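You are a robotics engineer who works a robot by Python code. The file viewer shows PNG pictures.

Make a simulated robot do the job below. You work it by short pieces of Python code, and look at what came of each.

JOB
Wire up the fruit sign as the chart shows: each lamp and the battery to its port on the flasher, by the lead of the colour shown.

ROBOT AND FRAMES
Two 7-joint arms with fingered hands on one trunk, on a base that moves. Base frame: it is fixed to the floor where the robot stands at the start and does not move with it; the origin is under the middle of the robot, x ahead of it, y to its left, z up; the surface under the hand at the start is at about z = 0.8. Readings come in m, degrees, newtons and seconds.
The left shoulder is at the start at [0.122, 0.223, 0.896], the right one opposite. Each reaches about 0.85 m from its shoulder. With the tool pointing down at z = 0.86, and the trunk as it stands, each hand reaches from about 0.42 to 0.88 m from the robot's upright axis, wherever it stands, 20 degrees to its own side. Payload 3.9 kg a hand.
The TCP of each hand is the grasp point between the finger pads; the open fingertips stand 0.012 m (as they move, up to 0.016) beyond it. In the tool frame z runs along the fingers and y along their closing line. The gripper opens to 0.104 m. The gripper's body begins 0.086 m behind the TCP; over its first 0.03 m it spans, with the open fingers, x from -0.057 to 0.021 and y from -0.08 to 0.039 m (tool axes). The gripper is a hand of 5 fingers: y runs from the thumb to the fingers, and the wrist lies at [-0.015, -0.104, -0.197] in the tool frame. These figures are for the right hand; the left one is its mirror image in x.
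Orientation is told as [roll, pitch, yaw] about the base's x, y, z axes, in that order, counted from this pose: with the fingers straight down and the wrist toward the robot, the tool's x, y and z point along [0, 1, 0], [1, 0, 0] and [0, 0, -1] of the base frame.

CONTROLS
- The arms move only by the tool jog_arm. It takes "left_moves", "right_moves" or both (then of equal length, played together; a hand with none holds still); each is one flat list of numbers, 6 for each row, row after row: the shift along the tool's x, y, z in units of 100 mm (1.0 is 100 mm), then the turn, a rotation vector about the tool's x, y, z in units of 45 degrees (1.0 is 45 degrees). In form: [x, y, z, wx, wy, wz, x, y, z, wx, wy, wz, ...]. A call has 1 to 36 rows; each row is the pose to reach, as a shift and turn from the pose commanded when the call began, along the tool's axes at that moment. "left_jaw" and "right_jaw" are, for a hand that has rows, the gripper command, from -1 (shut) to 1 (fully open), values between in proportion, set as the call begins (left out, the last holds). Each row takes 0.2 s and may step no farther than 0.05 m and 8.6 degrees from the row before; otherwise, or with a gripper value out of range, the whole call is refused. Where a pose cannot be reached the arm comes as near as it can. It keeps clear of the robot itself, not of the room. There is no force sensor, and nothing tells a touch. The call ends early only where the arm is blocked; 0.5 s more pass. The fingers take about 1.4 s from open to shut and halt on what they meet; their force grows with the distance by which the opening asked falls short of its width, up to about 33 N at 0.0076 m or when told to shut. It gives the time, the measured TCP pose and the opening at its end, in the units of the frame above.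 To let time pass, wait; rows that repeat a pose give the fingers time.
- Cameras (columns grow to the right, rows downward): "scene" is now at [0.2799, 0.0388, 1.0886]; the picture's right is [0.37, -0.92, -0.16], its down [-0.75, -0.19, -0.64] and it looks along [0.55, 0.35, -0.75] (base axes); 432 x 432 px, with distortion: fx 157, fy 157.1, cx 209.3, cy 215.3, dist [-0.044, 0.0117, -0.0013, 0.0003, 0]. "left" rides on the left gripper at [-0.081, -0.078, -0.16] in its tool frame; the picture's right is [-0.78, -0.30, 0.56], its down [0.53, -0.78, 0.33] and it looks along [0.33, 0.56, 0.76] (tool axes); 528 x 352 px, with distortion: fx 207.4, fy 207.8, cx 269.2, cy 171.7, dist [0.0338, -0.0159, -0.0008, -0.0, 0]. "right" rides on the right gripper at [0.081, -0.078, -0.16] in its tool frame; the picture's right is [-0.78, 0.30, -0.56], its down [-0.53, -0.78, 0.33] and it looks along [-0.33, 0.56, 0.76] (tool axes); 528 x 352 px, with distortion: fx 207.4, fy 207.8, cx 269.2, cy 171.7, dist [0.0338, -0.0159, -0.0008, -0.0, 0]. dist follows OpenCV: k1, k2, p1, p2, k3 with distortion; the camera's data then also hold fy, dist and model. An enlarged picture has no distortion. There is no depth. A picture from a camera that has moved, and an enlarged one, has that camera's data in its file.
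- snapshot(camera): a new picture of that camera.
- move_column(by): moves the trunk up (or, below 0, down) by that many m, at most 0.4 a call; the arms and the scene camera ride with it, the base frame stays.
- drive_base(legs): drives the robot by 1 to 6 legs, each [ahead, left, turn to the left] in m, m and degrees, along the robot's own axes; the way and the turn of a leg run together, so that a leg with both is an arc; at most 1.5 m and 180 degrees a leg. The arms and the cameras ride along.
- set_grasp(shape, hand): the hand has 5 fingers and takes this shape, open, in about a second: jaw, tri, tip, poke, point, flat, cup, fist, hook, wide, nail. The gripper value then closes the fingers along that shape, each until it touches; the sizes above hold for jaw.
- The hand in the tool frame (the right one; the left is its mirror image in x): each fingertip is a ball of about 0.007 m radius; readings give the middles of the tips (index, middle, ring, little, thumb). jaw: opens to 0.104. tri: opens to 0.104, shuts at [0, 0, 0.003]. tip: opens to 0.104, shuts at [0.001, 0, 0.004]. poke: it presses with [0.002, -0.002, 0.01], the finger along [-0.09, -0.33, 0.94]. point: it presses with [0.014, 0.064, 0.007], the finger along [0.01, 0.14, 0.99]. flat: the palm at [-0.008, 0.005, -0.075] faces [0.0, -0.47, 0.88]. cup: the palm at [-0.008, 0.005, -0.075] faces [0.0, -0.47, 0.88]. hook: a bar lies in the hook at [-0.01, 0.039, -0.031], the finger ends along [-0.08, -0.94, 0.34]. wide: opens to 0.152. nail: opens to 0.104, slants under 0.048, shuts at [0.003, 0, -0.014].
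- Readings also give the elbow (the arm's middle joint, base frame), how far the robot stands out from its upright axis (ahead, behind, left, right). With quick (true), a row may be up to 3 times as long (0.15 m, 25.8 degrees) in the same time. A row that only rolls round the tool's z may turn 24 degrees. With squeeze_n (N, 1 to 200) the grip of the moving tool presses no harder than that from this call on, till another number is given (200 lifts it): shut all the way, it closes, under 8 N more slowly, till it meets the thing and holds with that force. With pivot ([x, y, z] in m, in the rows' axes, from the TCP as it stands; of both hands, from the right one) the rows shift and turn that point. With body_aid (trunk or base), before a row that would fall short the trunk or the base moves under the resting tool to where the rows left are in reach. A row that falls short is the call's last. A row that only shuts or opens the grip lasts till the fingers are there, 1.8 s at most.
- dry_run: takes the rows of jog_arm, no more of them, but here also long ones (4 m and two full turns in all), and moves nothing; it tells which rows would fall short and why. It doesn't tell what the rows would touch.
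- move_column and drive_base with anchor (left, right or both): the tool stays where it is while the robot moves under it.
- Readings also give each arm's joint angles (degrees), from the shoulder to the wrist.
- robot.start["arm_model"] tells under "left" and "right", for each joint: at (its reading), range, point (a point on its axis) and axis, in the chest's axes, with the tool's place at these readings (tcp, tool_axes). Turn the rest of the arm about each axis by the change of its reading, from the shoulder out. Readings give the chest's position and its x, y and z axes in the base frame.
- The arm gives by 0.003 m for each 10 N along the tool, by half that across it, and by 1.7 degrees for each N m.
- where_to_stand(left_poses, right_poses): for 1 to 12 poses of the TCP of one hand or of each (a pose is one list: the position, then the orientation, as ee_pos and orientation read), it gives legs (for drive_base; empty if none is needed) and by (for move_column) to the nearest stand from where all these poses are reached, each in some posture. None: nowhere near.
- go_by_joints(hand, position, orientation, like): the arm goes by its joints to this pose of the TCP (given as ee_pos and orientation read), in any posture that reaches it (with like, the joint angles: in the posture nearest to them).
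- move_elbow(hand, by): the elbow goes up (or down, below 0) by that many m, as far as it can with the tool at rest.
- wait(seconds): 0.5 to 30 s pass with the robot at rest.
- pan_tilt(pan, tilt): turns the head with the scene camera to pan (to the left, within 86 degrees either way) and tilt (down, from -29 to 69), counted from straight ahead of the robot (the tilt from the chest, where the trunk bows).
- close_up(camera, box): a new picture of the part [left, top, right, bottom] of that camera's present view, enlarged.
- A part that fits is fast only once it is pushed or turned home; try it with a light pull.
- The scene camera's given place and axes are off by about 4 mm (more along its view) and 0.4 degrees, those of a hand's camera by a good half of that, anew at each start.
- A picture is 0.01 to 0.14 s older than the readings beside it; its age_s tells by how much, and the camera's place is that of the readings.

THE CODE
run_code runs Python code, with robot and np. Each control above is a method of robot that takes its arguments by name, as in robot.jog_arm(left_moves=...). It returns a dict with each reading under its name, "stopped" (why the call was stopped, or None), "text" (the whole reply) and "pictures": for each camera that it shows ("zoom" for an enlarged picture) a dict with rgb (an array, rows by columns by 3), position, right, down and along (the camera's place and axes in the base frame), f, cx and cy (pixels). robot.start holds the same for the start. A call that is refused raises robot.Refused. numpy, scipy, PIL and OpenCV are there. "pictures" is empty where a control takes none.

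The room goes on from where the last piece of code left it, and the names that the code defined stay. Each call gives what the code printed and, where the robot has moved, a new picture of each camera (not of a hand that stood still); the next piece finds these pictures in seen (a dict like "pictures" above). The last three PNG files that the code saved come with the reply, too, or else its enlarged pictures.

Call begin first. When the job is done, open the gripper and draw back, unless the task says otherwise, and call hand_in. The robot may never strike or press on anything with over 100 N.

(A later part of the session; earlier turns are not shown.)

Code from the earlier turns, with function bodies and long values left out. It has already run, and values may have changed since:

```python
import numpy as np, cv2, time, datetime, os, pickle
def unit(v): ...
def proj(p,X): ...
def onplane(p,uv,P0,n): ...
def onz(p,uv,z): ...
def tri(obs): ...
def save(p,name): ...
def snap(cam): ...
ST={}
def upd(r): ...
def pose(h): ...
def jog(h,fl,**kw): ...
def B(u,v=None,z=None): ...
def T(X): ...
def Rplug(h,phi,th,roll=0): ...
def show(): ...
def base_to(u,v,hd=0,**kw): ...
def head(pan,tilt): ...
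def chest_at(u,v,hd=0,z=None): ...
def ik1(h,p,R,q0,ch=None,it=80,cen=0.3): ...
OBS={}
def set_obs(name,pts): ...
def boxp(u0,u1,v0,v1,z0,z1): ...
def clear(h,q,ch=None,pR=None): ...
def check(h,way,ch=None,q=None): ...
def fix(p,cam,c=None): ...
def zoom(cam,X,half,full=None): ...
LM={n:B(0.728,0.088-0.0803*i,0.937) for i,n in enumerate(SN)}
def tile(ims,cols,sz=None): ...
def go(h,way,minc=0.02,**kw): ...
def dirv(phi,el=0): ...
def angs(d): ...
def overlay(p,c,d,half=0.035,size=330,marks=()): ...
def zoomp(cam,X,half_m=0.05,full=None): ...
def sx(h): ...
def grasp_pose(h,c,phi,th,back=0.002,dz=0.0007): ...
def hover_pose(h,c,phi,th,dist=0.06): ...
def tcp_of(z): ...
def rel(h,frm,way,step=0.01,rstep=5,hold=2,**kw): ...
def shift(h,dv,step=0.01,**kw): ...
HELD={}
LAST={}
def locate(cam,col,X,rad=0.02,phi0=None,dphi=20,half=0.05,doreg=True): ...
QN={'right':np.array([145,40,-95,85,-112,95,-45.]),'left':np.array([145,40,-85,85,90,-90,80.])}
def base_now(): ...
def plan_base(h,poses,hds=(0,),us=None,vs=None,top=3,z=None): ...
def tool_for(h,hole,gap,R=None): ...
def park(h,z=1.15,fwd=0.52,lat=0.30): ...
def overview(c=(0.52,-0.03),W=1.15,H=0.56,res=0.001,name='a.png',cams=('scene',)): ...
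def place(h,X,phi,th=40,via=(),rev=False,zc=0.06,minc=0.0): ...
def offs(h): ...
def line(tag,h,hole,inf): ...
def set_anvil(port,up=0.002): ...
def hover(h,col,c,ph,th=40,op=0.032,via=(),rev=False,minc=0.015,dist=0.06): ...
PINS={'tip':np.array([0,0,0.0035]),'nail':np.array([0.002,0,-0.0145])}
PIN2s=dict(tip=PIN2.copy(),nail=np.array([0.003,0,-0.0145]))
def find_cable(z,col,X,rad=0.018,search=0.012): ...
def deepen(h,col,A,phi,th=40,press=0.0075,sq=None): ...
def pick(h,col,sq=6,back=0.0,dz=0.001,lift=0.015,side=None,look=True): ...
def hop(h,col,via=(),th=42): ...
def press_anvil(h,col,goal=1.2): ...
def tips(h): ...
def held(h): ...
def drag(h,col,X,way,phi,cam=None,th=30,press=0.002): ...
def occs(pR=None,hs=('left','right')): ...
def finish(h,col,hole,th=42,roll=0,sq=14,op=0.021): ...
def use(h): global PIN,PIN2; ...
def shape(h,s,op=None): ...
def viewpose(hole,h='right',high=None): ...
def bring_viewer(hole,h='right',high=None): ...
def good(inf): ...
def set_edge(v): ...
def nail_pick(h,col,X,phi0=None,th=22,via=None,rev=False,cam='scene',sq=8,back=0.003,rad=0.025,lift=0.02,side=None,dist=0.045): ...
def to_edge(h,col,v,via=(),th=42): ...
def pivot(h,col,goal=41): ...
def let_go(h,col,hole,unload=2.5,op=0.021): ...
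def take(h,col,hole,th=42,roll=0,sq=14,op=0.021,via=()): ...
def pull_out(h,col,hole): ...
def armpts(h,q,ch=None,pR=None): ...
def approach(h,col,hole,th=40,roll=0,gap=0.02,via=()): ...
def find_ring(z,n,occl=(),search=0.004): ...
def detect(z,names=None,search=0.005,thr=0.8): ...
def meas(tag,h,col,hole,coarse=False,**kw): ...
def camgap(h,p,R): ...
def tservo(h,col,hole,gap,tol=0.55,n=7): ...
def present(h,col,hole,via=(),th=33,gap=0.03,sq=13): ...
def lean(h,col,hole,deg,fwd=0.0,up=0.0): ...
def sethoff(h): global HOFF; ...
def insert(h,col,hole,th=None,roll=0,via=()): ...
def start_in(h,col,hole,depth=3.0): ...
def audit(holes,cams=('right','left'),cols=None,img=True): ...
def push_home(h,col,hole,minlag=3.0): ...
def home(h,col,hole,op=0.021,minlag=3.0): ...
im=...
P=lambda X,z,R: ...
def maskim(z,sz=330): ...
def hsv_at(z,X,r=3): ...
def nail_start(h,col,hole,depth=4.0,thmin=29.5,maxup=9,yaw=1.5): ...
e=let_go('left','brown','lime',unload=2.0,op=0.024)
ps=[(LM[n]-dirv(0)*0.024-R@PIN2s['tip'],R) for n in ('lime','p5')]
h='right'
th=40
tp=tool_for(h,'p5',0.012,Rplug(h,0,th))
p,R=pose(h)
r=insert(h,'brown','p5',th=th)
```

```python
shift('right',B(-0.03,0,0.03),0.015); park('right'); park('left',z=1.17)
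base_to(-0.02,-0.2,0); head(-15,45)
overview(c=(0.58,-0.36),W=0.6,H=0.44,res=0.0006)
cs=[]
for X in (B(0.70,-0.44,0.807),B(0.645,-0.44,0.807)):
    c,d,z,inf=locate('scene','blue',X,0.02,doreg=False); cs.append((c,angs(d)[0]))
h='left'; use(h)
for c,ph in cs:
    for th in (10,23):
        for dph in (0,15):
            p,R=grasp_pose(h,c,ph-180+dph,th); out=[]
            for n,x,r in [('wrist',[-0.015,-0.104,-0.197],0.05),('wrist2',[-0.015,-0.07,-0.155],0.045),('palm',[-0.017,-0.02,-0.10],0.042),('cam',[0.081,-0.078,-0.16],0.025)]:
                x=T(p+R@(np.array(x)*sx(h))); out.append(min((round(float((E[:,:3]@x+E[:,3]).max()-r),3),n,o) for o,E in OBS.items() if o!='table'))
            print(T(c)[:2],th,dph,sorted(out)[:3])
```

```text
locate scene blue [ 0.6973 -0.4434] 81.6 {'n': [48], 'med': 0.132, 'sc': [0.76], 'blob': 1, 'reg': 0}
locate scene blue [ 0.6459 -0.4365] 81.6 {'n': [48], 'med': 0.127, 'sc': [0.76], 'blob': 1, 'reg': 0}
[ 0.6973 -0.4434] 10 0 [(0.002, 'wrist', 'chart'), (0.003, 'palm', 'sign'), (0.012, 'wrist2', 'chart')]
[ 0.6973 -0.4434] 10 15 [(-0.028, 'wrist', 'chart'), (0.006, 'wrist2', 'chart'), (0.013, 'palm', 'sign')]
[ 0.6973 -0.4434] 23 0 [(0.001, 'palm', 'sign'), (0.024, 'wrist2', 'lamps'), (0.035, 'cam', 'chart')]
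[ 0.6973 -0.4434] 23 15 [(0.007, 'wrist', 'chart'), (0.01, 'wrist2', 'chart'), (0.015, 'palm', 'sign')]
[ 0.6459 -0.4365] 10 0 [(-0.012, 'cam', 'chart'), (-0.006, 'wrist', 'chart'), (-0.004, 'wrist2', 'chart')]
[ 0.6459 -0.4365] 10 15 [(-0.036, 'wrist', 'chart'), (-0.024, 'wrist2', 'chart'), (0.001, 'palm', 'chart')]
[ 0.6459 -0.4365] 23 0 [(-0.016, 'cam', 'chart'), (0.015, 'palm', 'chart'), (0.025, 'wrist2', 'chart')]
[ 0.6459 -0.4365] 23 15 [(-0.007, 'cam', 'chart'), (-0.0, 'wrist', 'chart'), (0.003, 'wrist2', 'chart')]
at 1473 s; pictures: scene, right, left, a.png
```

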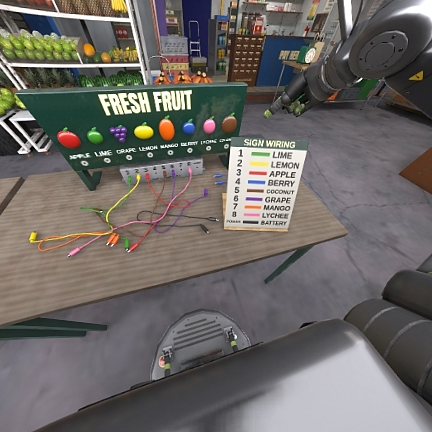

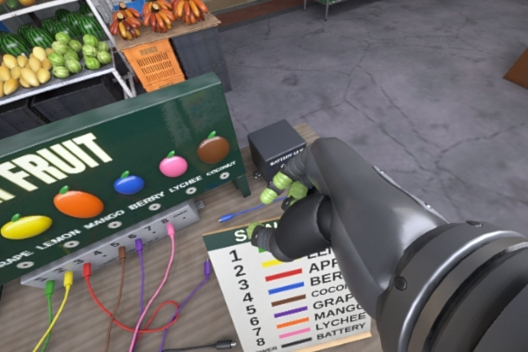

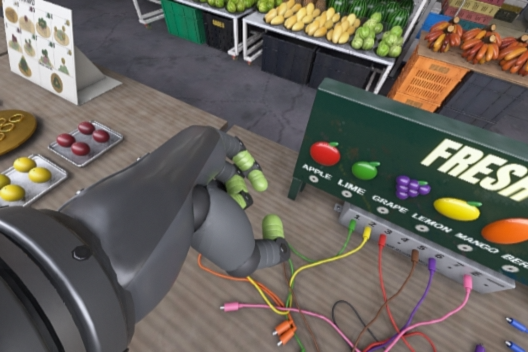

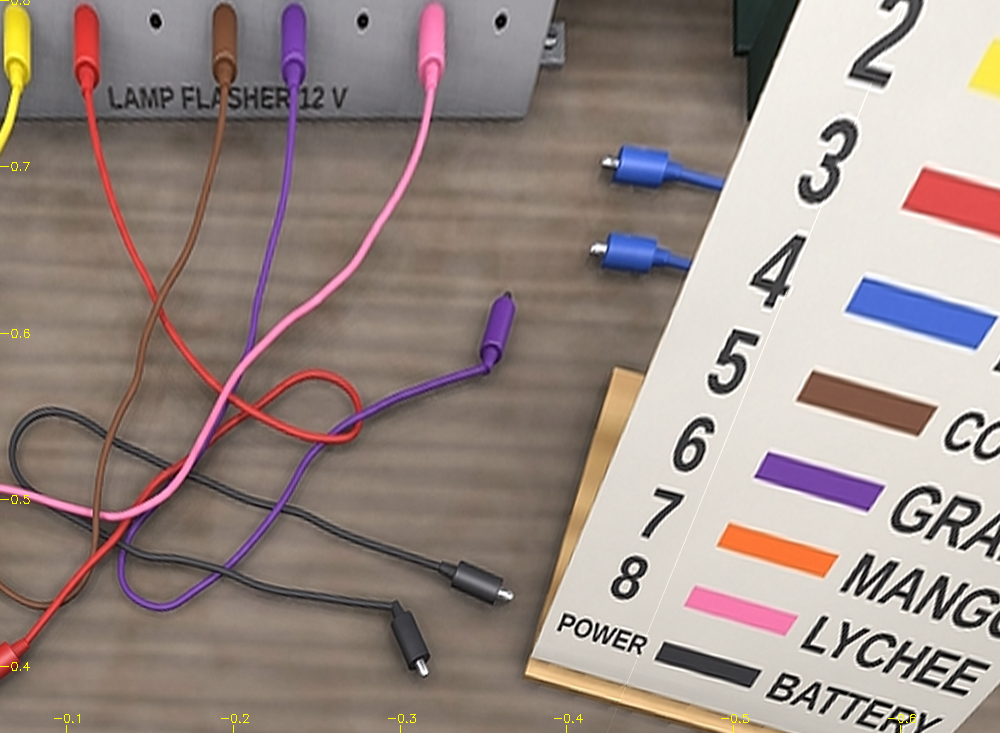

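```python
h='right'; use(h)
P=lambda X,z,R:(np.array([X[0],X[1],z])-R@PINS['tip'],R)
for ph in (-20,-35,-45):
  for th in (25,35):
    R=Rplug(h,ph,th); ps=[P(B(0.640,-0.482,0),0.88,R),P(B(0.640,-0.482,0),0.808,R),P(B(0.59,-0.37,0),0.808,R),P(B(0.565,-0.325,0),0.808,R),P(B(0.49,-0.31,0),0.808,R)]
    print(ph,th); b=plan_base(h,ps,us=[-0.02,-0.1],vs=[-0.1,0.0,0.1,0.2],top=1)
    if b:
        ch=chest_at(*b); q=ik1(h,*ps[1],QN[h],ch)[0]; print('   ',clear(h,q,ch),[ (n,round(float((OBS['chart'][:,:3]@T(X)+OBS['chart'][:,3]).max()-r),3)) for n,X,r in armpts(h,q,ch)[-5:]])
```

```text
-20 25
  base (np.float64(0.39), (-0.02, 0.1, 0.0), 10, (0.004, 'fore', 'chart'), array([ 101.,   41., -109.,   42., -120.,   77.,  -54.]))
    (-0.016, 'palm', 'chart') [('fore', 0.028), ('wrist', 0.023), ('wrist2', -0.007), ('palm', -0.016), ('cam', 0.082)]
-20 35
  base (np.float64(0.69), (-0.02, 0.1, 0.0), 16, (0.007, 'fore', 'chart'), array([ 102.,   48., -110.,   56., -128.,   74.,  -38.]))
    (-0.032, 'palm', 'chart') [('fore', 0.03), ('wrist', 0.025), ('wrist2', -0.006), ('palm', -0.032), ('cam', 0.048)]
-35 25
  base (np.float64(0.29), (-0.02, 0.0, 0.0), 9, (0.0, 'fore', 'chart'), array([ 102.,   29., -112.,   40., -114.,   93.,  -35.]))
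    (-0.008, 'palm', 'chart') [('fore', 0.048), ('wrist', 0.043), ('wrist2', 0.01), ('palm', -0.008), ('cam', 0.103)]
-35 35
  base (np.float64(0.72), (-0.02, 0.1, 0.0), 8, (0.026, 'fore', 'chart'), array([ 100.,   37., -112.,   40., -123.,   82.,  -33.]))
    (-0.023, 'palm', 'chart') [('fore', 0.058), ('wrist', 0.052), ('wrist2', 0.017), ('palm', -0.023), ('cam', 0.071)]
-45 25
  base (np.float64(-0.3), (-0.02, -0.1, 0.0), 0, (-0.012, 'fore', 'chart'), array([ 100.,   14., -113.,   29., -108.,  103.,  -26.]))
    (-0.017, 'cam', 'lamps') [('fore', 0.057), ('wrist', 0.051), ('wrist2', 0.018), ('palm', -0.001), ('cam', 0.116)]
-45 35
  base (np.float64(0.32), (-0.02, 0.0, 0.0), 7, (0.006, 'fore', 'chart'), array([ 100.,   26., -114.,   38., -117.,   95.,  -20.]))
    (-0.015, 'palm', 'chart') [('fore', 0.071), ('wrist', 0.065), ('wrist2', 0.029), ('palm', -0.015), ('cam', 0.087)]
at 1473 s; pictures: none, as the robot has not moved
```

```python
h='left'; res=[]
def handclear(h,p,R,skip=('table',)):
    out=[]
    for n,x,r in [('wrist',[-0.015,-0.104,-0.197],0.05),('wrist2',[-0.015,-0.07,-0.155],0.045),('palm',[-0.017,-0.02,-0.10],0.042),('cam',[0.081,-0.078,-0.16],0.025)]:
        x=T(p+R@(np.array(x)*sx(h))); out.append(min((round(float((E[:,:3]@x+E[:,3]).max()-r),3),n,o) for o,E in OBS.items() if o not in skip))
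    return min(out)
for ph in (-90,-100,-110,-120,-135):
  for th in (25,35,42):
    R=Rplug(h,ph,th); ps=[P(B(0.641,-0.472,0),0.86,R),P(B(0.641,-0.472,0),0.808,R),P(B(0.60,-0.37,0),0.808,R)]
    hc=min(handclear(h,*p) for p in ps); 
    if hc[0]>0.008:
        print(ph,th,hc); b=plan_base(h,ps,us=[-0.02],vs=[-0.55,-0.45,-0.35,-0.25],top=1,hds=(0,-20))
```

```text
-120 42 (0.014, 'cam', 'chart')
  base (np.float64(1.62), (-0.02, -0.35, -20.0), 25, (0.04, 'fore', 'lamps'), array([ 81.,  36., -76.,  66., 106., -41.,  19.]))
at 1473 s; pictures: none, as the robot has not moved
```

```python
h='left'
go(h,[(B(0.60,-0.05,1.10),Rplug(h,-70,48)),(B(0.62,-0.13,1.0),Rplug(h,-70,55))]); upd(robot.wait(seconds=0.5))
CH=[B(0.395,-0.376,0.8),B(0.575,-0.43,0.8),B(0.55,-0.42,1.07),B(0.485,-0.64,1.07),B(0.5,-0.65,0.8),B(0.33,-0.6,0.8)]
zl=zoom('left',CH,60); zs_=zoom('scene',CH,40); save(zl,'a.png'); save(zs_,'b.png'); print(zl['rgb'].shape,zs_['rgb'].shape); print(T(zl['position']),T(zs_['position']))
```

```text
(354, 528, 3) (432, 432, 3)
[ 0.5177 -0.081   1.1506] [ 0.1106 -0.2248  1.2884]
at 1477 s; pictures: scene, left, a.png, b.png
```

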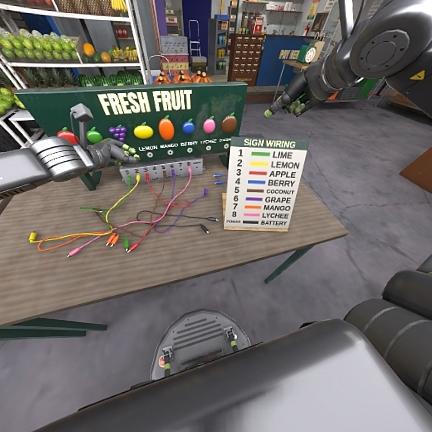

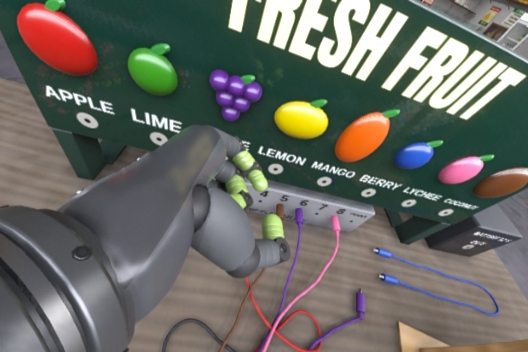

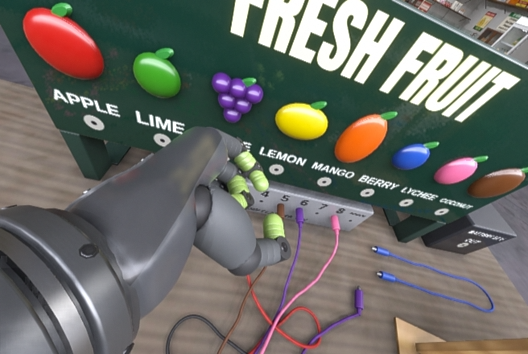

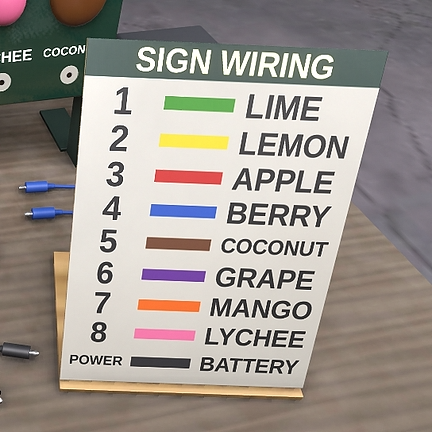

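```python
go(h,[(B(0.62,-0.10,0.98),Rplug(h,-125,60))]); upd(robot.wait(seconds=0.5))
fl=fix(snap('left'),'left'); im=cv2.resize(fl['rgb'],None,fx=2,fy=2,interpolation=cv2.INTER_CUBIC)
for X in CH: cv2.drawMarker(im,tuple((proj(fl,X)*2+0.5).astype(int).tolist()),(255,0,255),cv2.MARKER_CROSS,10,1)
save(im,'a.png'); print(T(fl['position']))
```

```text
NOT RUN ((0.008, 'palm', 'lamps'), np.float64(0.0), 28, array([ 90.,  21., -67.,  30., 134., -80., -10.]))
Traceback (most recent call last):
  File "code146", line 1, in <module>
    go(h,[(B(0.62,-0.10,0.98),Rplug(h,-125,60))]); upd(robot.wait(seconds=0.5))
    ~~^^^^^^^^^^^^^^^^^^^^^^^^^^^^^^^^^^^^^^^^^^^
  File "code15", line 5, in go
    print('NOT RUN',c); raise RuntimeError('check failed')
                        ^^^^^^^^^^^^^^^^^^^^^^^^^^^^^^^^^^
RuntimeError: check failed
at 1477 s; pictures: none, as the robot has not moved
```

```python
go(h,[(B(0.54,-0.14,0.98),Rplug(h,-115,60))]); upd(robot.wait(seconds=0.5))
fl=fix(snap('left'),'left'); im=cv2.resize(fl['rgb'],None,fx=2,fy=2,interpolation=cv2.INTER_CUBIC)
for X in CH: cv2.drawMarker(im,tuple((proj(fl,X)*2+0.5).astype(int).tolist()),(255,0,255),cv2.MARKER_CROSS,10,1)
save(im,'a.png'); print(T(fl['position']))
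```

```text
[ 0.5079 -0.0183  1.1249]
at 1481 s; pictures: scene, left, a.png
```

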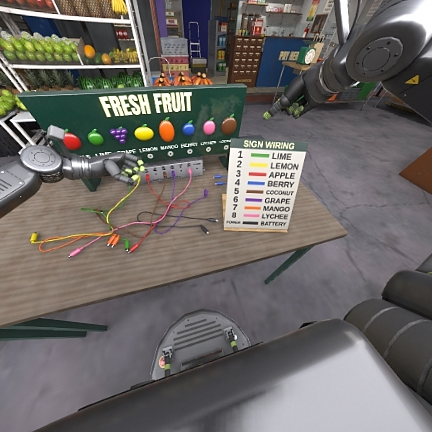

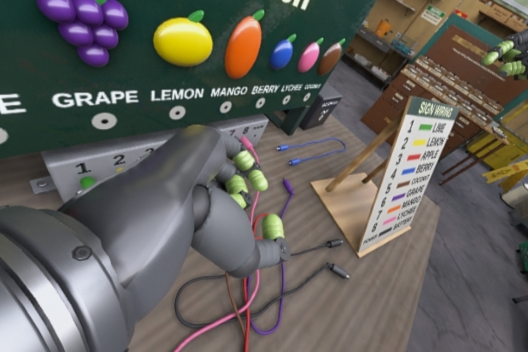

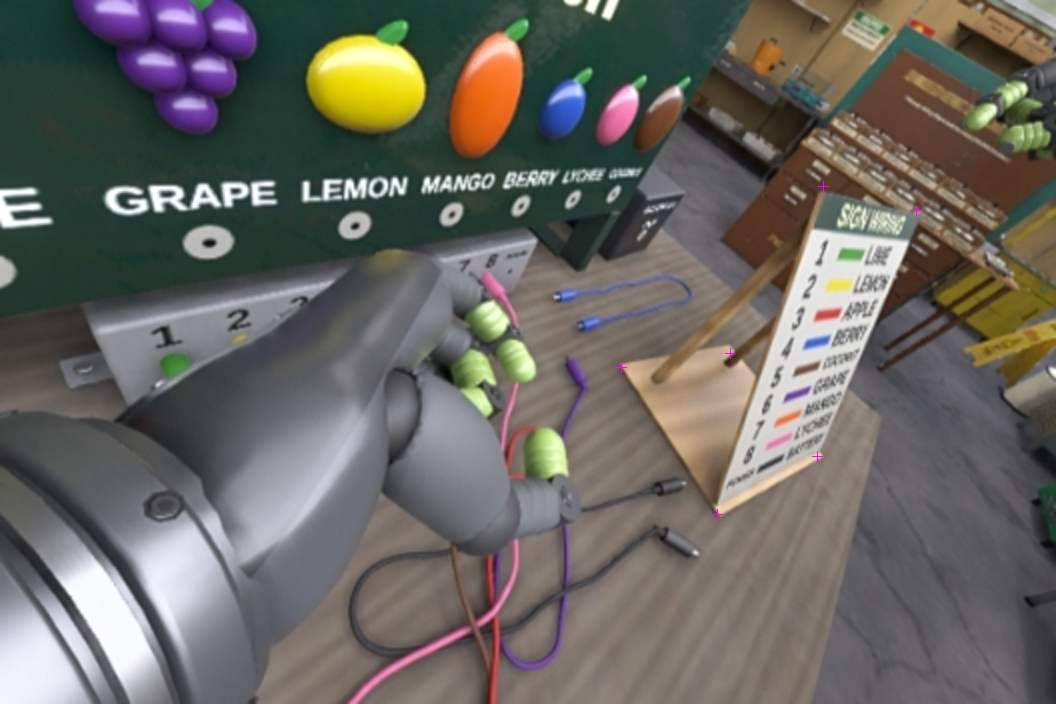

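```python
L=lambda x,y:(fl,(x/2-0.25,y/2-0.25))
for n,a,b in [('TL',(823,194),(87,38)),('TR',(917,211),(388,50)),('BL',(719,503),(62,379)),('BR',(820,452),(305,389))]:
    X,e=tri([L(*a),(zs_,b)]); print(n,T(X),e); globals()['c'+n]=X
f1=onz(*L(657,380),0.806); f2=onz(*L(730,363),0.806); print(T(f1),T(f2),T(onz(*L(623,367),0.806)),T(onz(*L(730,347),0.806)))
ex=unit(cTR-cTL); print(T(onplane(*L(797,242),f1,ex)))
```

```text
TL [ 0.5466 -0.4187  1.0676] [1.2114 1.2114]
TR [ 0.4835 -0.6528  1.0682] [0.929 0.929]
BL [ 0.4027 -0.3792  0.8098] [0.0523 0.0523]
BR [ 0.3331 -0.6087  0.8055] [2.7904 2.7904]
[ 0.5362 -0.4567  0.806 ] [ 0.4909 -0.6147  0.806 ] [ 0.5735 -0.4256  0.806 ] [ 0.5076 -0.6515  0.806 ]
[ 0.5367 -0.4563  1.0212]
at 1481 s; pictures: none, as the robot has not moved
```

```python
OBS_OLD=dict(OBS)
cs4=[T(x) for x in (cTL,cTR,cBL,cBR)]; nb=unit(np.cross(cs4[1]-cs4[0],cs4[2]-cs4[0])); nb*=np.sign(nb[0])
set_obs('chart',[c-nb*0.002 for c in cs4]+[c+nb*0.008 for c in cs4])
set_obs('post1',boxp(0.528,0.545,-0.465,-0.448,0.8,1.03)); set_obs('post2',boxp(0.482,0.499,-0.623,-0.606,0.8,1.03))
set_obs('plate',[[u,v,z] for u,v in[(0.395,-0.376),(0.33,-0.60),(0.575,-0.425),(0.508,-0.652)] for z in(0.8,0.808)])
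set_obs('sign',boxp(0.729,0.76,-0.53,0.14,0.905,1.19)); set_obs('flasher',boxp(0.729,0.85,-0.385,-0.01,0.8,0.89)); set_obs('leg',boxp(0.728,0.85,-0.53,-0.50,0.8,0.91))
print(list(OBS))
h='left'; use(h)
for c,ph in cs:
    for th in (23,30):
        for dph in (-10,0,10):
            p,R=grasp_pose(h,c,ph-180+dph,th); print(T(c)[:2],th,dph,handclear(h,p,R),handclear(h,p+[0,0,0.03],R))
for ph in (-90,-100,-110,-120):
  for th in (25,35,42):
    R=Rplug(h,ph,th); ps=[P(B(0.641,-0.472,0),0.86,R),P(B(0.641,-0.472,0),0.808,R),P(B(0.60,-0.37,0),0.808,R)]
    print(ph,th,[handclear(h,*p) for p in ps])
```

```text
['table', 'sign', 'lamps', 'batt', 'chart', 'mango', 'post1', 'post2', 'plate', 'flasher', 'leg']
[ 0.6973 -0.4434] 23 -10 (-0.008, 'palm', 'flasher') (-0.008, 'palm', 'flasher')
[ 0.6973 -0.4434] 23 0 (0.002, 'palm', 'flasher') (0.002, 'palm', 'flasher')
[ 0.6973 -0.4434] 23 10 (0.011, 'palm', 'flasher') (0.011, 'palm', 'flasher')
[ 0.6973 -0.4434] 30 -10 (-0.011, 'palm', 'flasher') (-0.011, 'palm', 'flasher')
[ 0.6973 -0.4434] 30 0 (0.0, 'palm', 'flasher') (0.0, 'palm', 'flasher')
[ 0.6973 -0.4434] 30 10 (0.011, 'palm', 'flasher') (0.011, 'palm', 'flasher')
[ 0.6459 -0.4365] 23 -10 (-0.002, 'cam', 'post1') (-0.002, 'cam', 'post1')
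[ 0.6459 -0.4365] 23 0 (-0.003, 'cam', 'post1') (-0.003, 'cam', 'post1')
[ 0.6459 -0.4365] 23 10 (-0.002, 'cam', 'post1') (-0.002, 'cam', 'post1')
[ 0.6459 -0.4365] 30 -10 (0.017, 'cam', 'post1') (0.017, 'cam', 'post1')
[ 0.6459 -0.4365] 30 0 (0.004, 'cam', 'post1') (0.004, 'cam', 'post1')
[ 0.6459 -0.4365] 30 10 (-0.002, 'cam', 'post1') (-0.002, 'cam', 'post1')
-90 25 [(-0.009, 'wrist', 'chart'), (-0.009, 'wrist', 'chart'), (0.011, 'cam', 'chart')]
-90 35 [(-0.007, 'cam', 'post1'), (-0.007, 'cam', 'post1'), (0.042, 'cam', 'chart')]
-90 42 [(-0.002, 'cam', 'chart'), (0.0, 'cam', 'post1'), (0.063, 'cam', 'chart')]
-100 25 [(-0.007, 'cam', 'post1'), (-0.007, 'cam', 'post1'), (0.025, 'cam', 'chart')]
-100 35 [(-0.001, 'cam', 'post1'), (-0.001, 'cam', 'post1'), (0.056, 'cam', 'chart')]
-100 42 [(0.003, 'cam', 'chart'), (0.013, 'cam', 'post1'), (0.071, 'palm', 'lamps')]
-110 25 [(-0.004, 'cam', 'post1'), (-0.004, 'cam', 'post1'), (0.038, 'cam', 'chart')]
-110 35 [(0.006, 'cam', 'chart'), (0.007, 'cam', 'post1'), (0.06, 'palm', 'lamps')]
-110 42 [(0.01, 'cam', 'chart'), (0.024, 'cam', 'post1'), (0.069, 'palm', 'lamps')]
-120 25 [(0.001, 'cam', 'post1'), (0.001, 'cam', 'post1'), (0.052, 'cam', 'chart')]
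-120 35 [(0.008, 'palm', 'lamps'), (0.017, 'cam', 'post1'), (0.06, 'palm', 'lamps')]
-120 42 [(0.017, 'palm', 'lamps'), (0.022, 'palm', 'flasher'), (0.063, 'palm', 'flasher')]
at 1481 s; pictures: none, as the robot has not moved
```

```python
h='left'; c,ph=cs[1]; TH=32; hph=ph-180-10
gp=grasp_pose(h,c,hph,TH,0.0,0.0003); hv=(gp[0]+[0,0,0.035]-dirv(hph)*0.02,gp[1])
pl=grasp_pose(h,B(0.37,-0.22,0.807),-65,TH)
print(handclear(h,*gp),handclear(h,*hv),handclear(h,gp[0]+[0,0,0.03],gp[1]))
b=plan_base(h,[hv,gp],us=[-0.02,-0.08],vs=[-0.55,-0.45,-0.35,-0.25],hds=(0,-20),top=5)
b2=plan_base(h,[pl],us=[-0.02,-0.1,-0.2],vs=[-0.55,-0.45,-0.35,-0.25],hds=(0,-20),top=8)
print(np.array(ST['left_fingertips']))
```

```text
(0.021, 'cam', 'post1') (0.018, 'cam', 'chart') (0.02, 'cam', 'chart')
  base (np.float64(2.27), (-0.02, -0.25, -20.0), 26, (0.075, 'fore', 'lamps'), array([ 87.,  28., -92.,  67.,  77., -34.,  57.]))
  base (np.float64(2.22), (-0.02, -0.45, 0.0), 21, (0.075, 'fore', 'lamps'), array([ 83.,  22., -81.,  56.,  99., -42.,  16.]))
  base (np.float64(2.22), (-0.02, -0.35, -20.0), 33, (0.075, 'fore', 'lamps'), array([ 87.,  43., -91.,  78.,  83., -33.,  49.]))
  base (np.float64(2.2), (-0.02, -0.55, 0.0), 21, (0.075, 'fore', 'lamps'), array([ 81.,  31., -77.,  56., 106., -47.,   3.]))
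  base (np.float64(2.17), (-0.02, -0.45, -20.0), 37, (0.075, 'fore', 'lamps'), array([ 85.,  56., -90.,  82.,  95., -33.,  32.]))
  base (np.float64(2.34), (-0.1, -0.25, 0.0), 22, (0.109, 'fore', 'table'), array([ 77.,  34., -95., 122.,  19., -79., 133.]))
  base (np.float64(2.31), (-0.2, -0.25, 0.0), 42, (0.109, 'fore', 'table'), array([ 80.,  30., -93., 102.,  27., -65., 124.]))
  base (np.float64(2.28), (-0.2, -0.35, 0.0), 37, (0.109, 'fore', 'table'), array([ 80.,  46., -93., 107.,  29., -55., 117.]))
  base (np.float64(2.24), (-0.2, -0.45, 0.0), 38, (0.109, 'fore', 'table'), array([ 81.,  60., -95., 106.,  35., -43., 107.]))
  base (np.float64(2.22), (-0.1, -0.55, 0.0), 25, (0.109, 'fore', 'table'), array([  83.,   84., -102.,  119.,   35.,  -31.,  102.]))
  base (np.float64(2.21), (-0.2, -0.25, -20.0), 25, (0.109, 'fore', 'table'), array([ 78.,  57., -94., 119.,  22., -70., 134.]))
  base (np.float64(2.2), (-0.021, -0.197, -0.2), 14, (0.1, 'upper', 'table'), array([  74.,   23., -100.,  130.,   15.,  -96.,  142.]))
  base (np.float64(2.2), (-0.2, -0.55, 0.0), 45, (0.109, 'fore', 'table'), array([ 83.,  69., -97.,  99.,  50., -30.,  89.]))
[[-0.0022  0.019  -0.0123]
 [ 0.0078 -0.0047 -0.0474]
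 [ 0.0249 -0.0077 -0.0548]
 [ 0.0369 -0.0096 -0.0614]
 [-0.0022 -0.0199 -0.0153]]
at 1481 s; pictures: none, as the robot has not moved
```

```python
go(h,[(B(0.50,0.05,1.15),Rplug(h,-70,45))]); park('left',z=1.17)
base_to(-0.03,-0.35,-18); head(5,45); shape(h,'nail',0.028)
R=hv[1]; way=[(B(0.56,-0.18,1.0),Rplug(h,-90,TH)),(B(0.63,-0.30,0.90),R),(hv[0]+B(0,0.05,0.01),R)]
print(check(h,way+[hv,gp]))
print(check(h,way+[hv,gp,(gp[0]+[0,0,0.03],R),(B(0.62,-0.33,0.86),R),(B(0.50,-0.25,0.88),Rplug(h,-80,TH)),grasp_pose(h,B(0.38,-0.18,0.807),-70,TH)]))
go(h,way,minc=0.012); upd(robot.wait(seconds=0.5)); show()
```

```text
((0.019, 'palm', 'mango'), np.float64(0.0), 30, array([ 85.,  36., -93.,  71.,  83., -30.,  48.]))
((0.012, 'cam', 'chart'), np.float64(0.0487), 0, array([ 62.,  94., -97., 144.,   1., -57., 137.]))
left T [ 0.652  -0.3733  0.8408] o [-32.0, 0.2, 4.7] open 0.0275 q [98.1, 45.4, -106.2, 77.6, 100.2, -27.7, 38.0] elb [ 0.3825 -0.019   1.0802]
right T [ 0.3745 -0.7899  1.1505] o [39.8, 0.2, -39.7] open 0.0216 q [138.5, 67.9, -97.3, 113.6, -103.4, 78.4, -75.3] elb [-0.0413 -0.8917  1.1733]
base T [-0.0269 -0.3509] -17.85 chest [-0.0217 -0.3528  1.0869] trav [-0.203, 0.189] t 1495.0
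at 1495 s; pictures: scene, right, left
```

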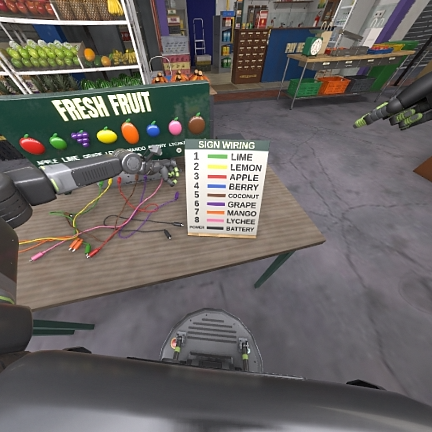

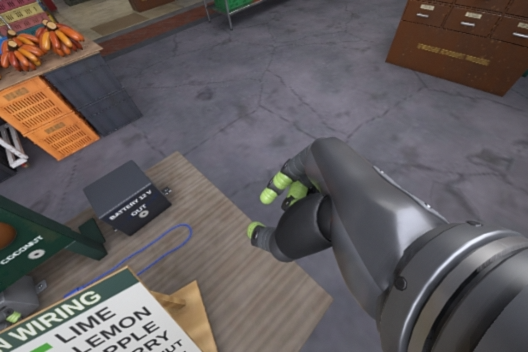

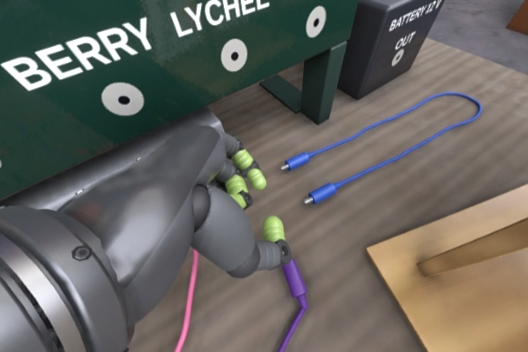

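```python
def pick(h,col,sq=6,back=0.0,dz=0.001,lift=0.015,side=None,look=True,dph=0,up=0.03):
    c,d,z,th,rev=[LAST[k] for k in('c','d','z','th','rev')]; ph=angs(d)[0]+180*rev+dph; gp=grasp_pose(h,c,ph,th,back,dz); cur=tcp_of(z)
    way=[(gp[0]+[0,0,up],gp[1])] if side is None else [(gp[0]+side+[0,0,0.035],gp[1]),(gp[0]+side+[0,0,0.017],gp[1]),(gp[0]+[0,0,0.016],gp[1])]
    rel(h,cur,way+[(gp[0]+[0,0,0.009],gp[1])],step=0.012)
    c2,d2,z,inf=locate(h,col,c,0.008,angs(d)[0],8,half=0.035)
    if inf['n'][0]>=14 and inf['med']<0.3 and np.linalg.norm(c2-c)<0.005: c=c2
    gp=grasp_pose(h,c,ph,th,back,dz); cur=tcp_of(z); ims=[overlay(z,c,d,0.035,330)]
    rel(h,cur,[(gp[0]+[0,0,0.006],gp[1]),gp],step=0.004)
    jog(h,[0]*6*7,jaw=-1,squeeze_n=sq); t=np.array(ST[h+'_fingertips']); ym=(t[0,1]+t[4,1])/2
    HELD[h]=(gp[1].T@(c-gp[0]-[0,0,0.0015])+[0,ym,0],gp[1].T@dirv(angs(d)[0]+dph)); LAST['gp']=gp
    if lift: shift(h,[0,0,lift],0.008,hold=1)
    print('picked',ST[h+'_opening'],tips(h))
    if look:
        p,R=pose(h); z=zoomp(h,p+R@HELD[h][0],0.035); p,R=tcp_of(z); ims.append(overlay(z,p+R@HELD[h][0],R@HELD[h][1],0.035,330)); save(tile(ims,2),'a.png')
    return held(h)
c,d,z,inf=locate(h,'blue',cs[1][0],0.015,cs[1][1],20); LAST.update(c=c,d=d,z=z,th=TH,rev=True,inf=inf,col='blue')
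assert inf['n'][0]>30 and inf['med']<0.25
ok=pick(h,'blue',sq=8,dz=0.0003,back=0.0,lift=0.015,dph=-9,up=0.025); jog(h,[0]*18,jaw=-1,squeeze_n=12); print(ok,held(h))
```

```text
locate left blue [ 0.6443 -0.436 ] 82.3 {'n': [46], 'med': 0.047, 'sc': [0.71], 'blob': 1, 'reg': 0}
locate left blue [ 0.6443 -0.4357] 82.5 {'n': [44], 'med': 0.127, 'sc': [0.7], 'blob': 1, 'reg': 0}
picked 0.0076 [ -3.8   9.9 -13.   -3.4 -14.4 -14.4]
True True
at 1502 s; pictures: scene, left, a.png
```

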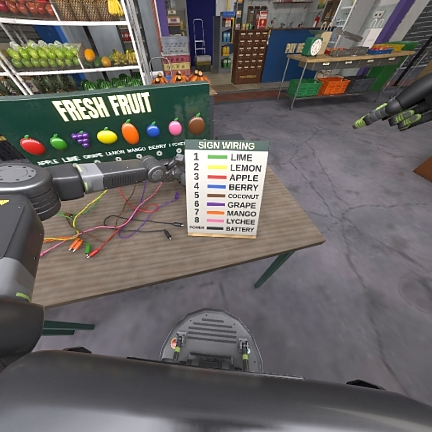

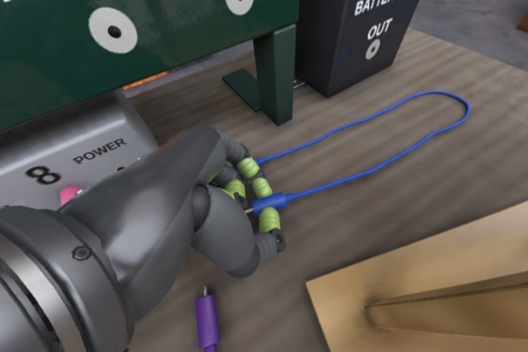

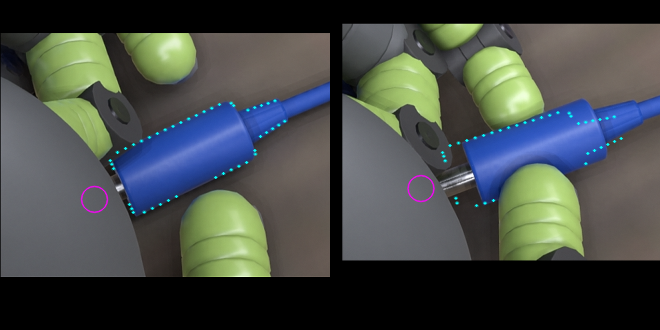

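```python
p,R=pose(h)
go(h,[(p+B(0.003,0.05,0.02),R),(B(0.63,-0.30,0.87),R),(B(0.57,-0.15,0.90),Rplug(h,-85,TH))],step=0.015,rstep=4,minc=0.01); print(held(h))
base_to(-0.10,-0.10,0,anchor='left'); print(held(h))
go(h,[(B(0.50,0.10,0.90),Rplug(h,-70,TH))],step=0.015,rstep=4,minc=0.01); print(held(h)); head(0,45)
overview(c=(0.54,-0.15),W=1.1,H=0.56,res=0.0011);
```

```text
True
True
True
at 1521 s; pictures: scene, right, left, a.png
```

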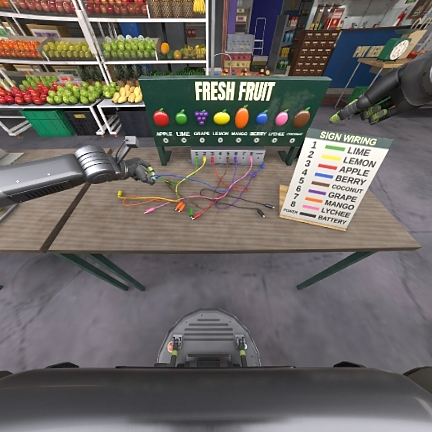

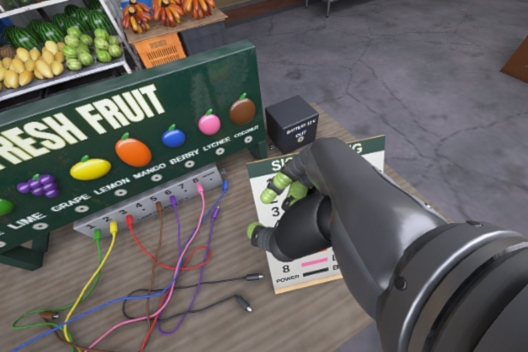

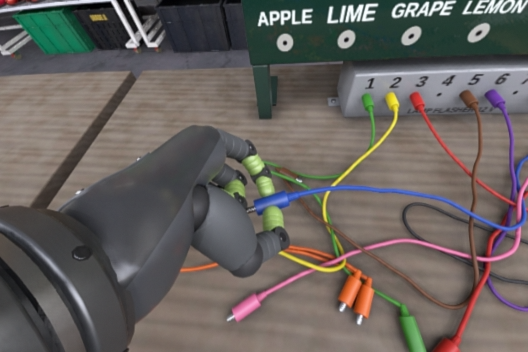

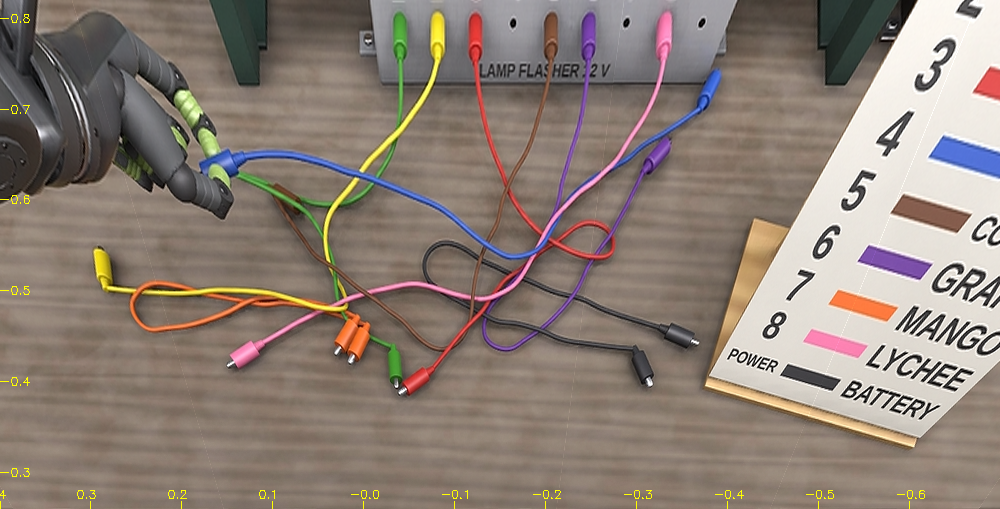

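```python
LAST['col']='blue'; use('left')
c,d=place('left',B(0.60,0.215,0.807),100,th=TH,rev=True,via=[(B(0.58,0.22,0.89),Rplug('left',-80,TH))])
shift('left',B(-0.02,0.03,0.12),0.03); park('left',z=1.17)
overview(c=(0.54,-0.08),W=1.0,H=0.56,res=0.001,name='b.png');
```

```text
locate left blue [0.5977 0.2105] 102.8 {'n': [48], 'med': 0.065, 'sc': [0.76], 'blob': 1, 'reg': 0}
at 1536 s; pictures: scene, left, a.png, b.png
```

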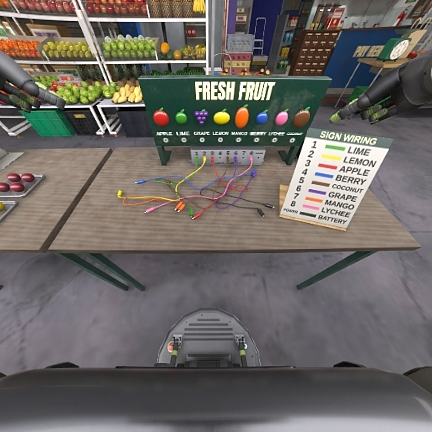

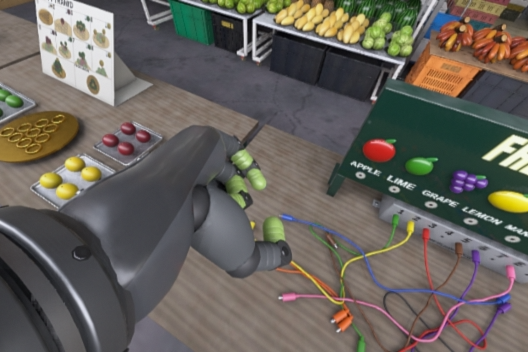

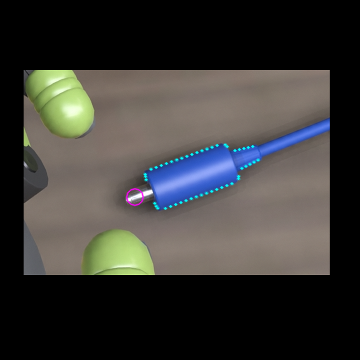

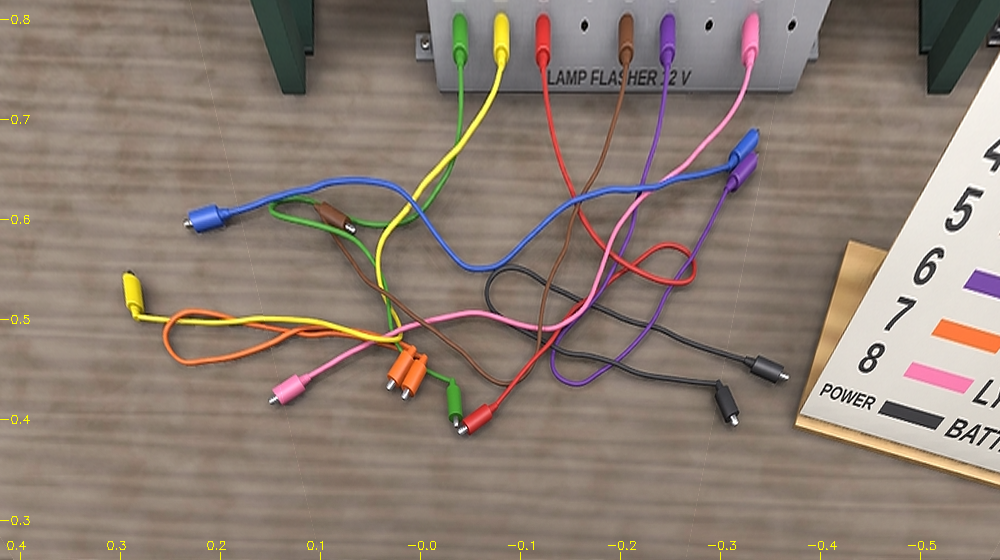

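```python
h='right'; PIN=PINS['nail']*sx(h); ph=angs(d)[0]; R=Rplug(h,0,31); pl=(LM['lemon']-dirv(0)*0.03-R@PINS['nail'],R)
print(plan_base(h,[hover_pose(h,c,ph,23),grasp_pose(h,c,ph,23)],us=[-0.02],vs=[0.15,0.22,0.3,0.35],top=4))
print(plan_base(h,[pl],us=[-0.02],vs=[0.15,0.22,0.3,0.35],top=4))
```

```text
base (np.float64(2.27), (-0.02, 0.15, 0.0), 31, (0.124, 'fore', 'table'), array([ 101.,   20., -105.,   83., -108.,   38., -110.]))
  base (np.float64(2.24), (-0.02, 0.22, 0.0), 35, (0.124, 'fore', 'table'), array([ 101.,   31., -105.,   87., -105.,   37., -118.]))
  base (np.float64(2.2), (-0.02, 0.3, 0.0), 37, (0.124, 'fore', 'table'), array([  99.,   42., -103.,   89.,  -97.,   36., -132.]))
  base (np.float64(2.17), (-0.02, 0.35, 0.0), 29, (0.124, 'fore', 'table'), array([  98.,   48., -101.,   89.,  -91.,   37., -143.]))
(-0.02, 0.15, 0.0)
  base (np.float64(2.27), (-0.02, 0.15, 0.0), 23, (0.071, 'fore', 'lamps'), array([ 107.,   24., -111.,   59., -121.,   82.,  -40.]))
  base (np.float64(2.24), (-0.02, 0.22, 0.0), 23, (0.071, 'fore', 'lamps'), array([ 107.,   31., -109.,   58., -123.,   78.,  -46.]))
  base (np.float64(2.1), (-0.02, 0.3, 0.0), 20, (0.071, 'fore', 'lamps'), array([ 105.,   37., -108.,   53., -124.,   71.,  -54.]))
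  base (np.float64(1.91), (-0.02, 0.35, 0.0), 16, (0.071, 'fore', 'lamps'), array([ 104.,   39., -107.,   47., -122.,   67.,  -61.]))
(-0.02, 0.15, 0.0)
at 1536 s; pictures: none, as the robot has not moved
```

```python
def fetch(h,col,X,th=23,phi0=None,back=0.003,cam='scene',rad=0.02,via=None,side=None):
    shape(h,'nail',0.028); sethoff(h)
    c,d,z,inf=locate(cam,col,X,rad,phi0,doreg=False); ph=angs(d)[0]
    ok=nail_pick(h,col,c,phi0=ph,cam='none',th=th,back=back,side=side,via=[(c+B(-0.02,0,0.14),Rplug(h,ph,th))] if via is None else via)
    jog(h,[0]*18,jaw=-1,squeeze_n=12); print('held',held(h),tips(h)); return held(h)
base_to(-0.02,0.20,0); head(-10,45)
fetch('right','blue',B(0.598,0.21,0.807))
```

```text
locate scene blue [0.5989 0.2113] 104.4 {'n': [48], 'med': 0.144, 'sc': [0.76], 'blob': 1, 'reg': 0}
locate right blue [0.5961 0.2104] 102.5 {'n': [50], 'med': 0.072, 'sc': [0.8], 'blob': 1, 'reg': 0}
locate right blue [0.5973 0.211 ] 103.1 {'n': [50], 'med': 0.114, 'sc': [0.8], 'blob': 1, 'reg': 0}
picked 0.0098 [  4.   10.4 -13.7   2.7 -13.9 -15.9]
held True [  3.1  10.7 -14.3   2.7 -13.9 -15.9]
at 1557 s; pictures: scene, right, left, a.png
```

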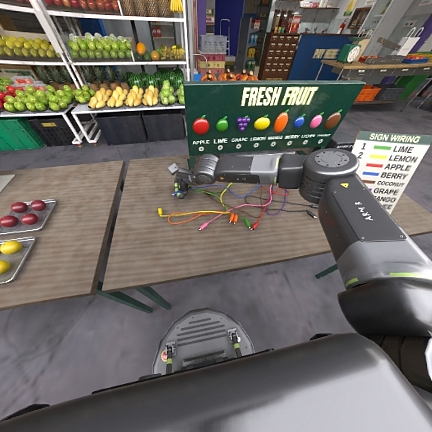

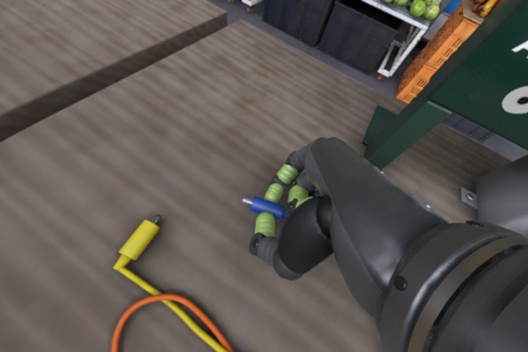

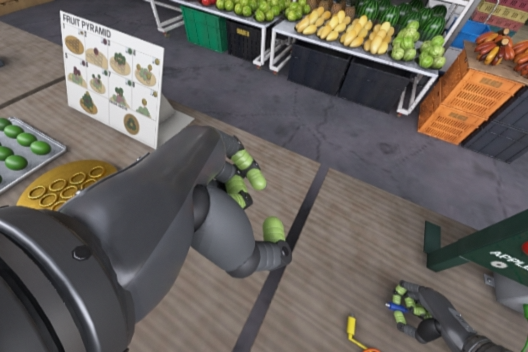

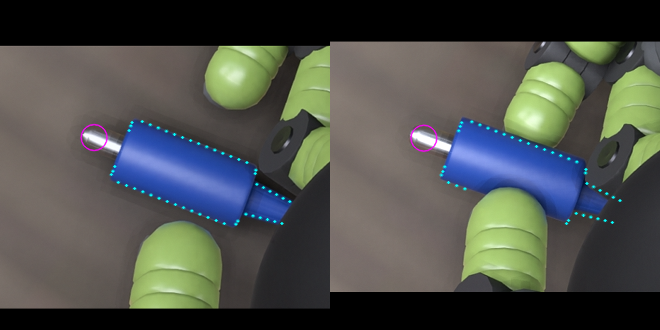

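```python
h='right'
present(h,'blue','lemon',via=[(B(0.59,0.17,0.92),Rplug(h,100,23)),(B(0.57,0.0,0.96),Rplug(h,45,28)),(B(0.60,-0.14,0.97),Rplug(h,5,33))])
ra=offs(h)[2]; print(ra)
r=nail_start(h,'blue','lemon',thmin=27.5 if ra<19 else 29.5,maxup=13,yaw=2.5 if ra<19 else 1.5); print(r)
```

```text
first tip [-30.5  -2.7  -0.1] ang 0.5 8.9 hold (-1.5, 2.7, 24.1) n [36, 19] med 0.07 reg [7, 11] op 8.6
second tip [-30.6  -2.6   0.1] ang 0.9 9.5 hold (-1.4, 2.6, 23.5) n [34, 19] med 0.07 reg [7, 11] op 8.6
23.5
lean 29.5 camera gap at start 0.0392
near tip [-6.9  2.8 -0. ] ang 2.7 6.0 hold (-2.8, 2.2, 23.6) n [31, 15] med 0.08 reg [4, 8] op 8.5
servo tip [-0.9  0.6  1.3] ang 3.8 6.3 hold (-0.4, 2.1, 23.2) n [32, 15] med 0.07 reg [4, 8] op 8.4
servo tip [-1.8 -0.1 -0.2] ang 3.0 5.1 hold (-2.6, 2.2, 24.4) n [33, 14] med 0.07 reg [4, 8] op 8.4
push 1.7 tip [-0.3 -0.8 -0.6] ang 2.9 4.9 hold (-1.3, 2.2, 24.6) n [33, 15] med 0.07 reg [4, 8] op 8.4
push 1.7 tip [0.8 0.1 0.4] ang 3.3 6.0 hold (-0.2, 1.7, 23.5) n [30, 14] med 0.08 reg [4, 8] op 8.0
push 1.7 tip [1.5 0.7 1.3] ang 3.3 6.1 hold (-0.8, 1.4, 23.3) n [29, 13] med 0.08 reg [3, 8] op 7.6
push 1.7 tip [2.6 0.2 1. ] ang 3.1 5.4 hold (-2.0, 1.4, 24.0) n [29, 12] med 0.08 reg [3, 8] op 7.6
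push 1.7 tip [ 3.6 -0.2  0.6] ang 3.1 4.1 hold (-1.1, 1.0, 25.3) n [27, 13] med 0.08 reg [2, 8] op 8.4
push 1.7 tip [ 4.6 -0.2  0.6] ang 4.4 4.7 hold (0.6, 0.4, 24.9) n [25, 12] med 0.07 reg [3, 7] op 8.2
camera gap 0.0245
True
at 1579 s; pictures: scene, right, left, a.png
```

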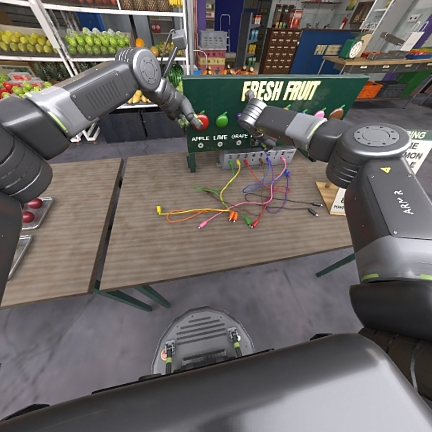

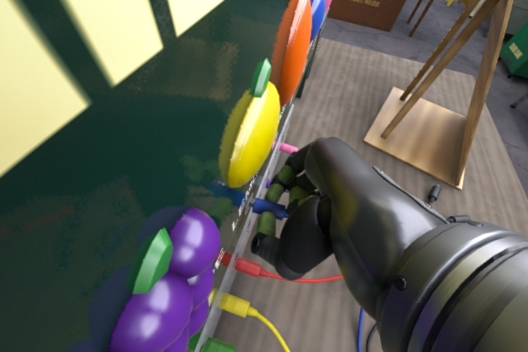

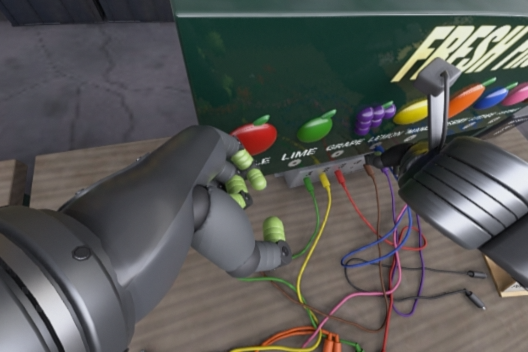

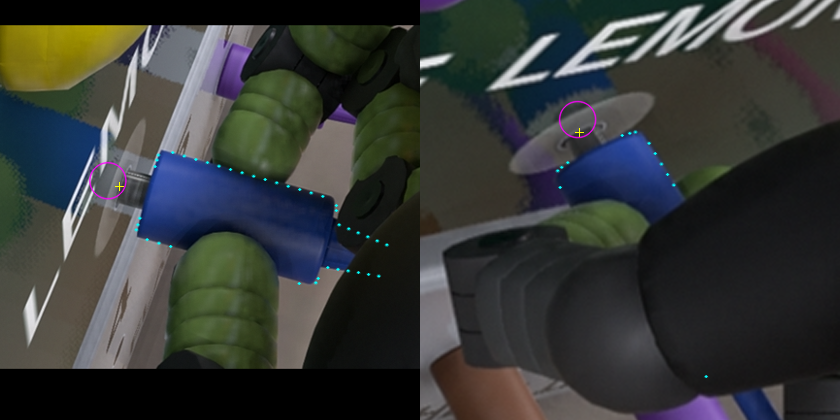

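```python
e=let_go(h,'blue','lemon',unload=2.0,op=0.024); print(e); assert e[0]>2.5
take(h,'blue','lemon'); pull_out(h,'blue','lemon')
th=40; tp=tool_for(h,'p4',0.012,Rplug(h,0,th)); p,R=pose(h)
go(h,[(p+B(-0.02,0,0),R),(tp[0]+B(-0.025,0,0.06),tp[1])],step=0.015,rstep=4,minc=0.005); print(held(h))
r=insert(h,'blue','p4',th=th); print(r)
```

```text
seat lemon blue tip [ 4.4 -0.1 -0.2] ang 3.2 3.3 {'n': [50, 20], 'med': 0.07, 'sc': [0.8, 0.29]}
[ 4.425  -0.0949 -0.1796]
seat lemon blue tip [4.4 0.  0.2] ang 3.8 4.5 {'n': [43, 50], 'med': 0.107, 'sc': [0.69, 0.79]}
regrasp err [-0.3616  0.948  -0.4607] 2
regrasp err [ 1.0366 -0.2332 -0.6304]
held tip [4.  0.5 0.4] ang 7.1 1.8 hold (4.0, 2.0, 40.1) n [29, 14] med 0.09 reg [5, 6] op 8.9
out tip [-18.    4.3   0.2] ang 6.5 0.7 hold (3.4, 1.4, 41.2) n [33, 15] med 0.06 reg [8, 6] op 7.4
True
first tip [-12.2  -2.4  -1.5] ang 1.1 0.6 hold (3.1, 1.4, 40.6) n [33, 13] med 0.09 reg [7, 2] op 7.7
second tip [-12.2  -2.3  -1.5] ang 1.2 0.6 hold (3.0, 1.4, 40.6) n [33, 13] med 0.09 reg [7, 2] op 7.7
servo tip [-6.2  0.  -0.5] ang 1.7 1.4 hold (3.0, 1.5, 39.8) n [33, 12] med 0.10 reg [7, 2] op 7.7
servo tip [-1.5  0.3  0.6] ang 1.8 1.9 hold (3.2, 1.4, 39.3) n [33, 12] med 0.09 reg [7, 2] op 7.7
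servo tip [-1.5  0.2  0.7] ang 1.8 1.9 hold (3.2, 1.4, 39.3) n [33, 12] med 0.08 reg [7, 2] op 7.7
servo tip [-1.4 -0.3  0.1] ang 1.7 1.6 hold (3.2, 1.4, 39.6) n [33, 12] med 0.07 reg [6, 2] op 7.7
push 1.8 tip [-0.5  0.6  0.4] ang 1.6 2.7 hold (3.1, 1.5, 38.5) n [32, 12] med 0.10 reg [5, 2] op 7.8
push 1.8 tip [0.4 0.4 0.4] ang 2.2 4.4 hold (3.2, 1.2, 36.7) n [33, 13] med 0.10 reg [5, 2] op 7.8
push 1.8 tip [1.7 0.3 0.3] ang 3.0 2.2 hold (3.8, 0.4, 39.0) n [32, 12] med 0.11 reg [5, 2] op 8.3
push 1.8 tip [ 0.3  0.1 -0.3] ang -4.9 -33.3 hold (14.9, -7.9, 74.4) n [38, 23] med 0.09 reg [4, 2] op 2.7
stalled, lag 5.47426304481827
Traceback (most recent call last):
  File "code158", line 5, in <module>
    r=insert(h,'blue','p4',th=th); print(r)
  File "code108", line 4, in insert
    assert start_in(h,col,hole),'start'
           ~~~~~~~~^^^^^^^^^^^^
AssertionError: start
at 1614 s; pictures: scene, right, left, a.png
```

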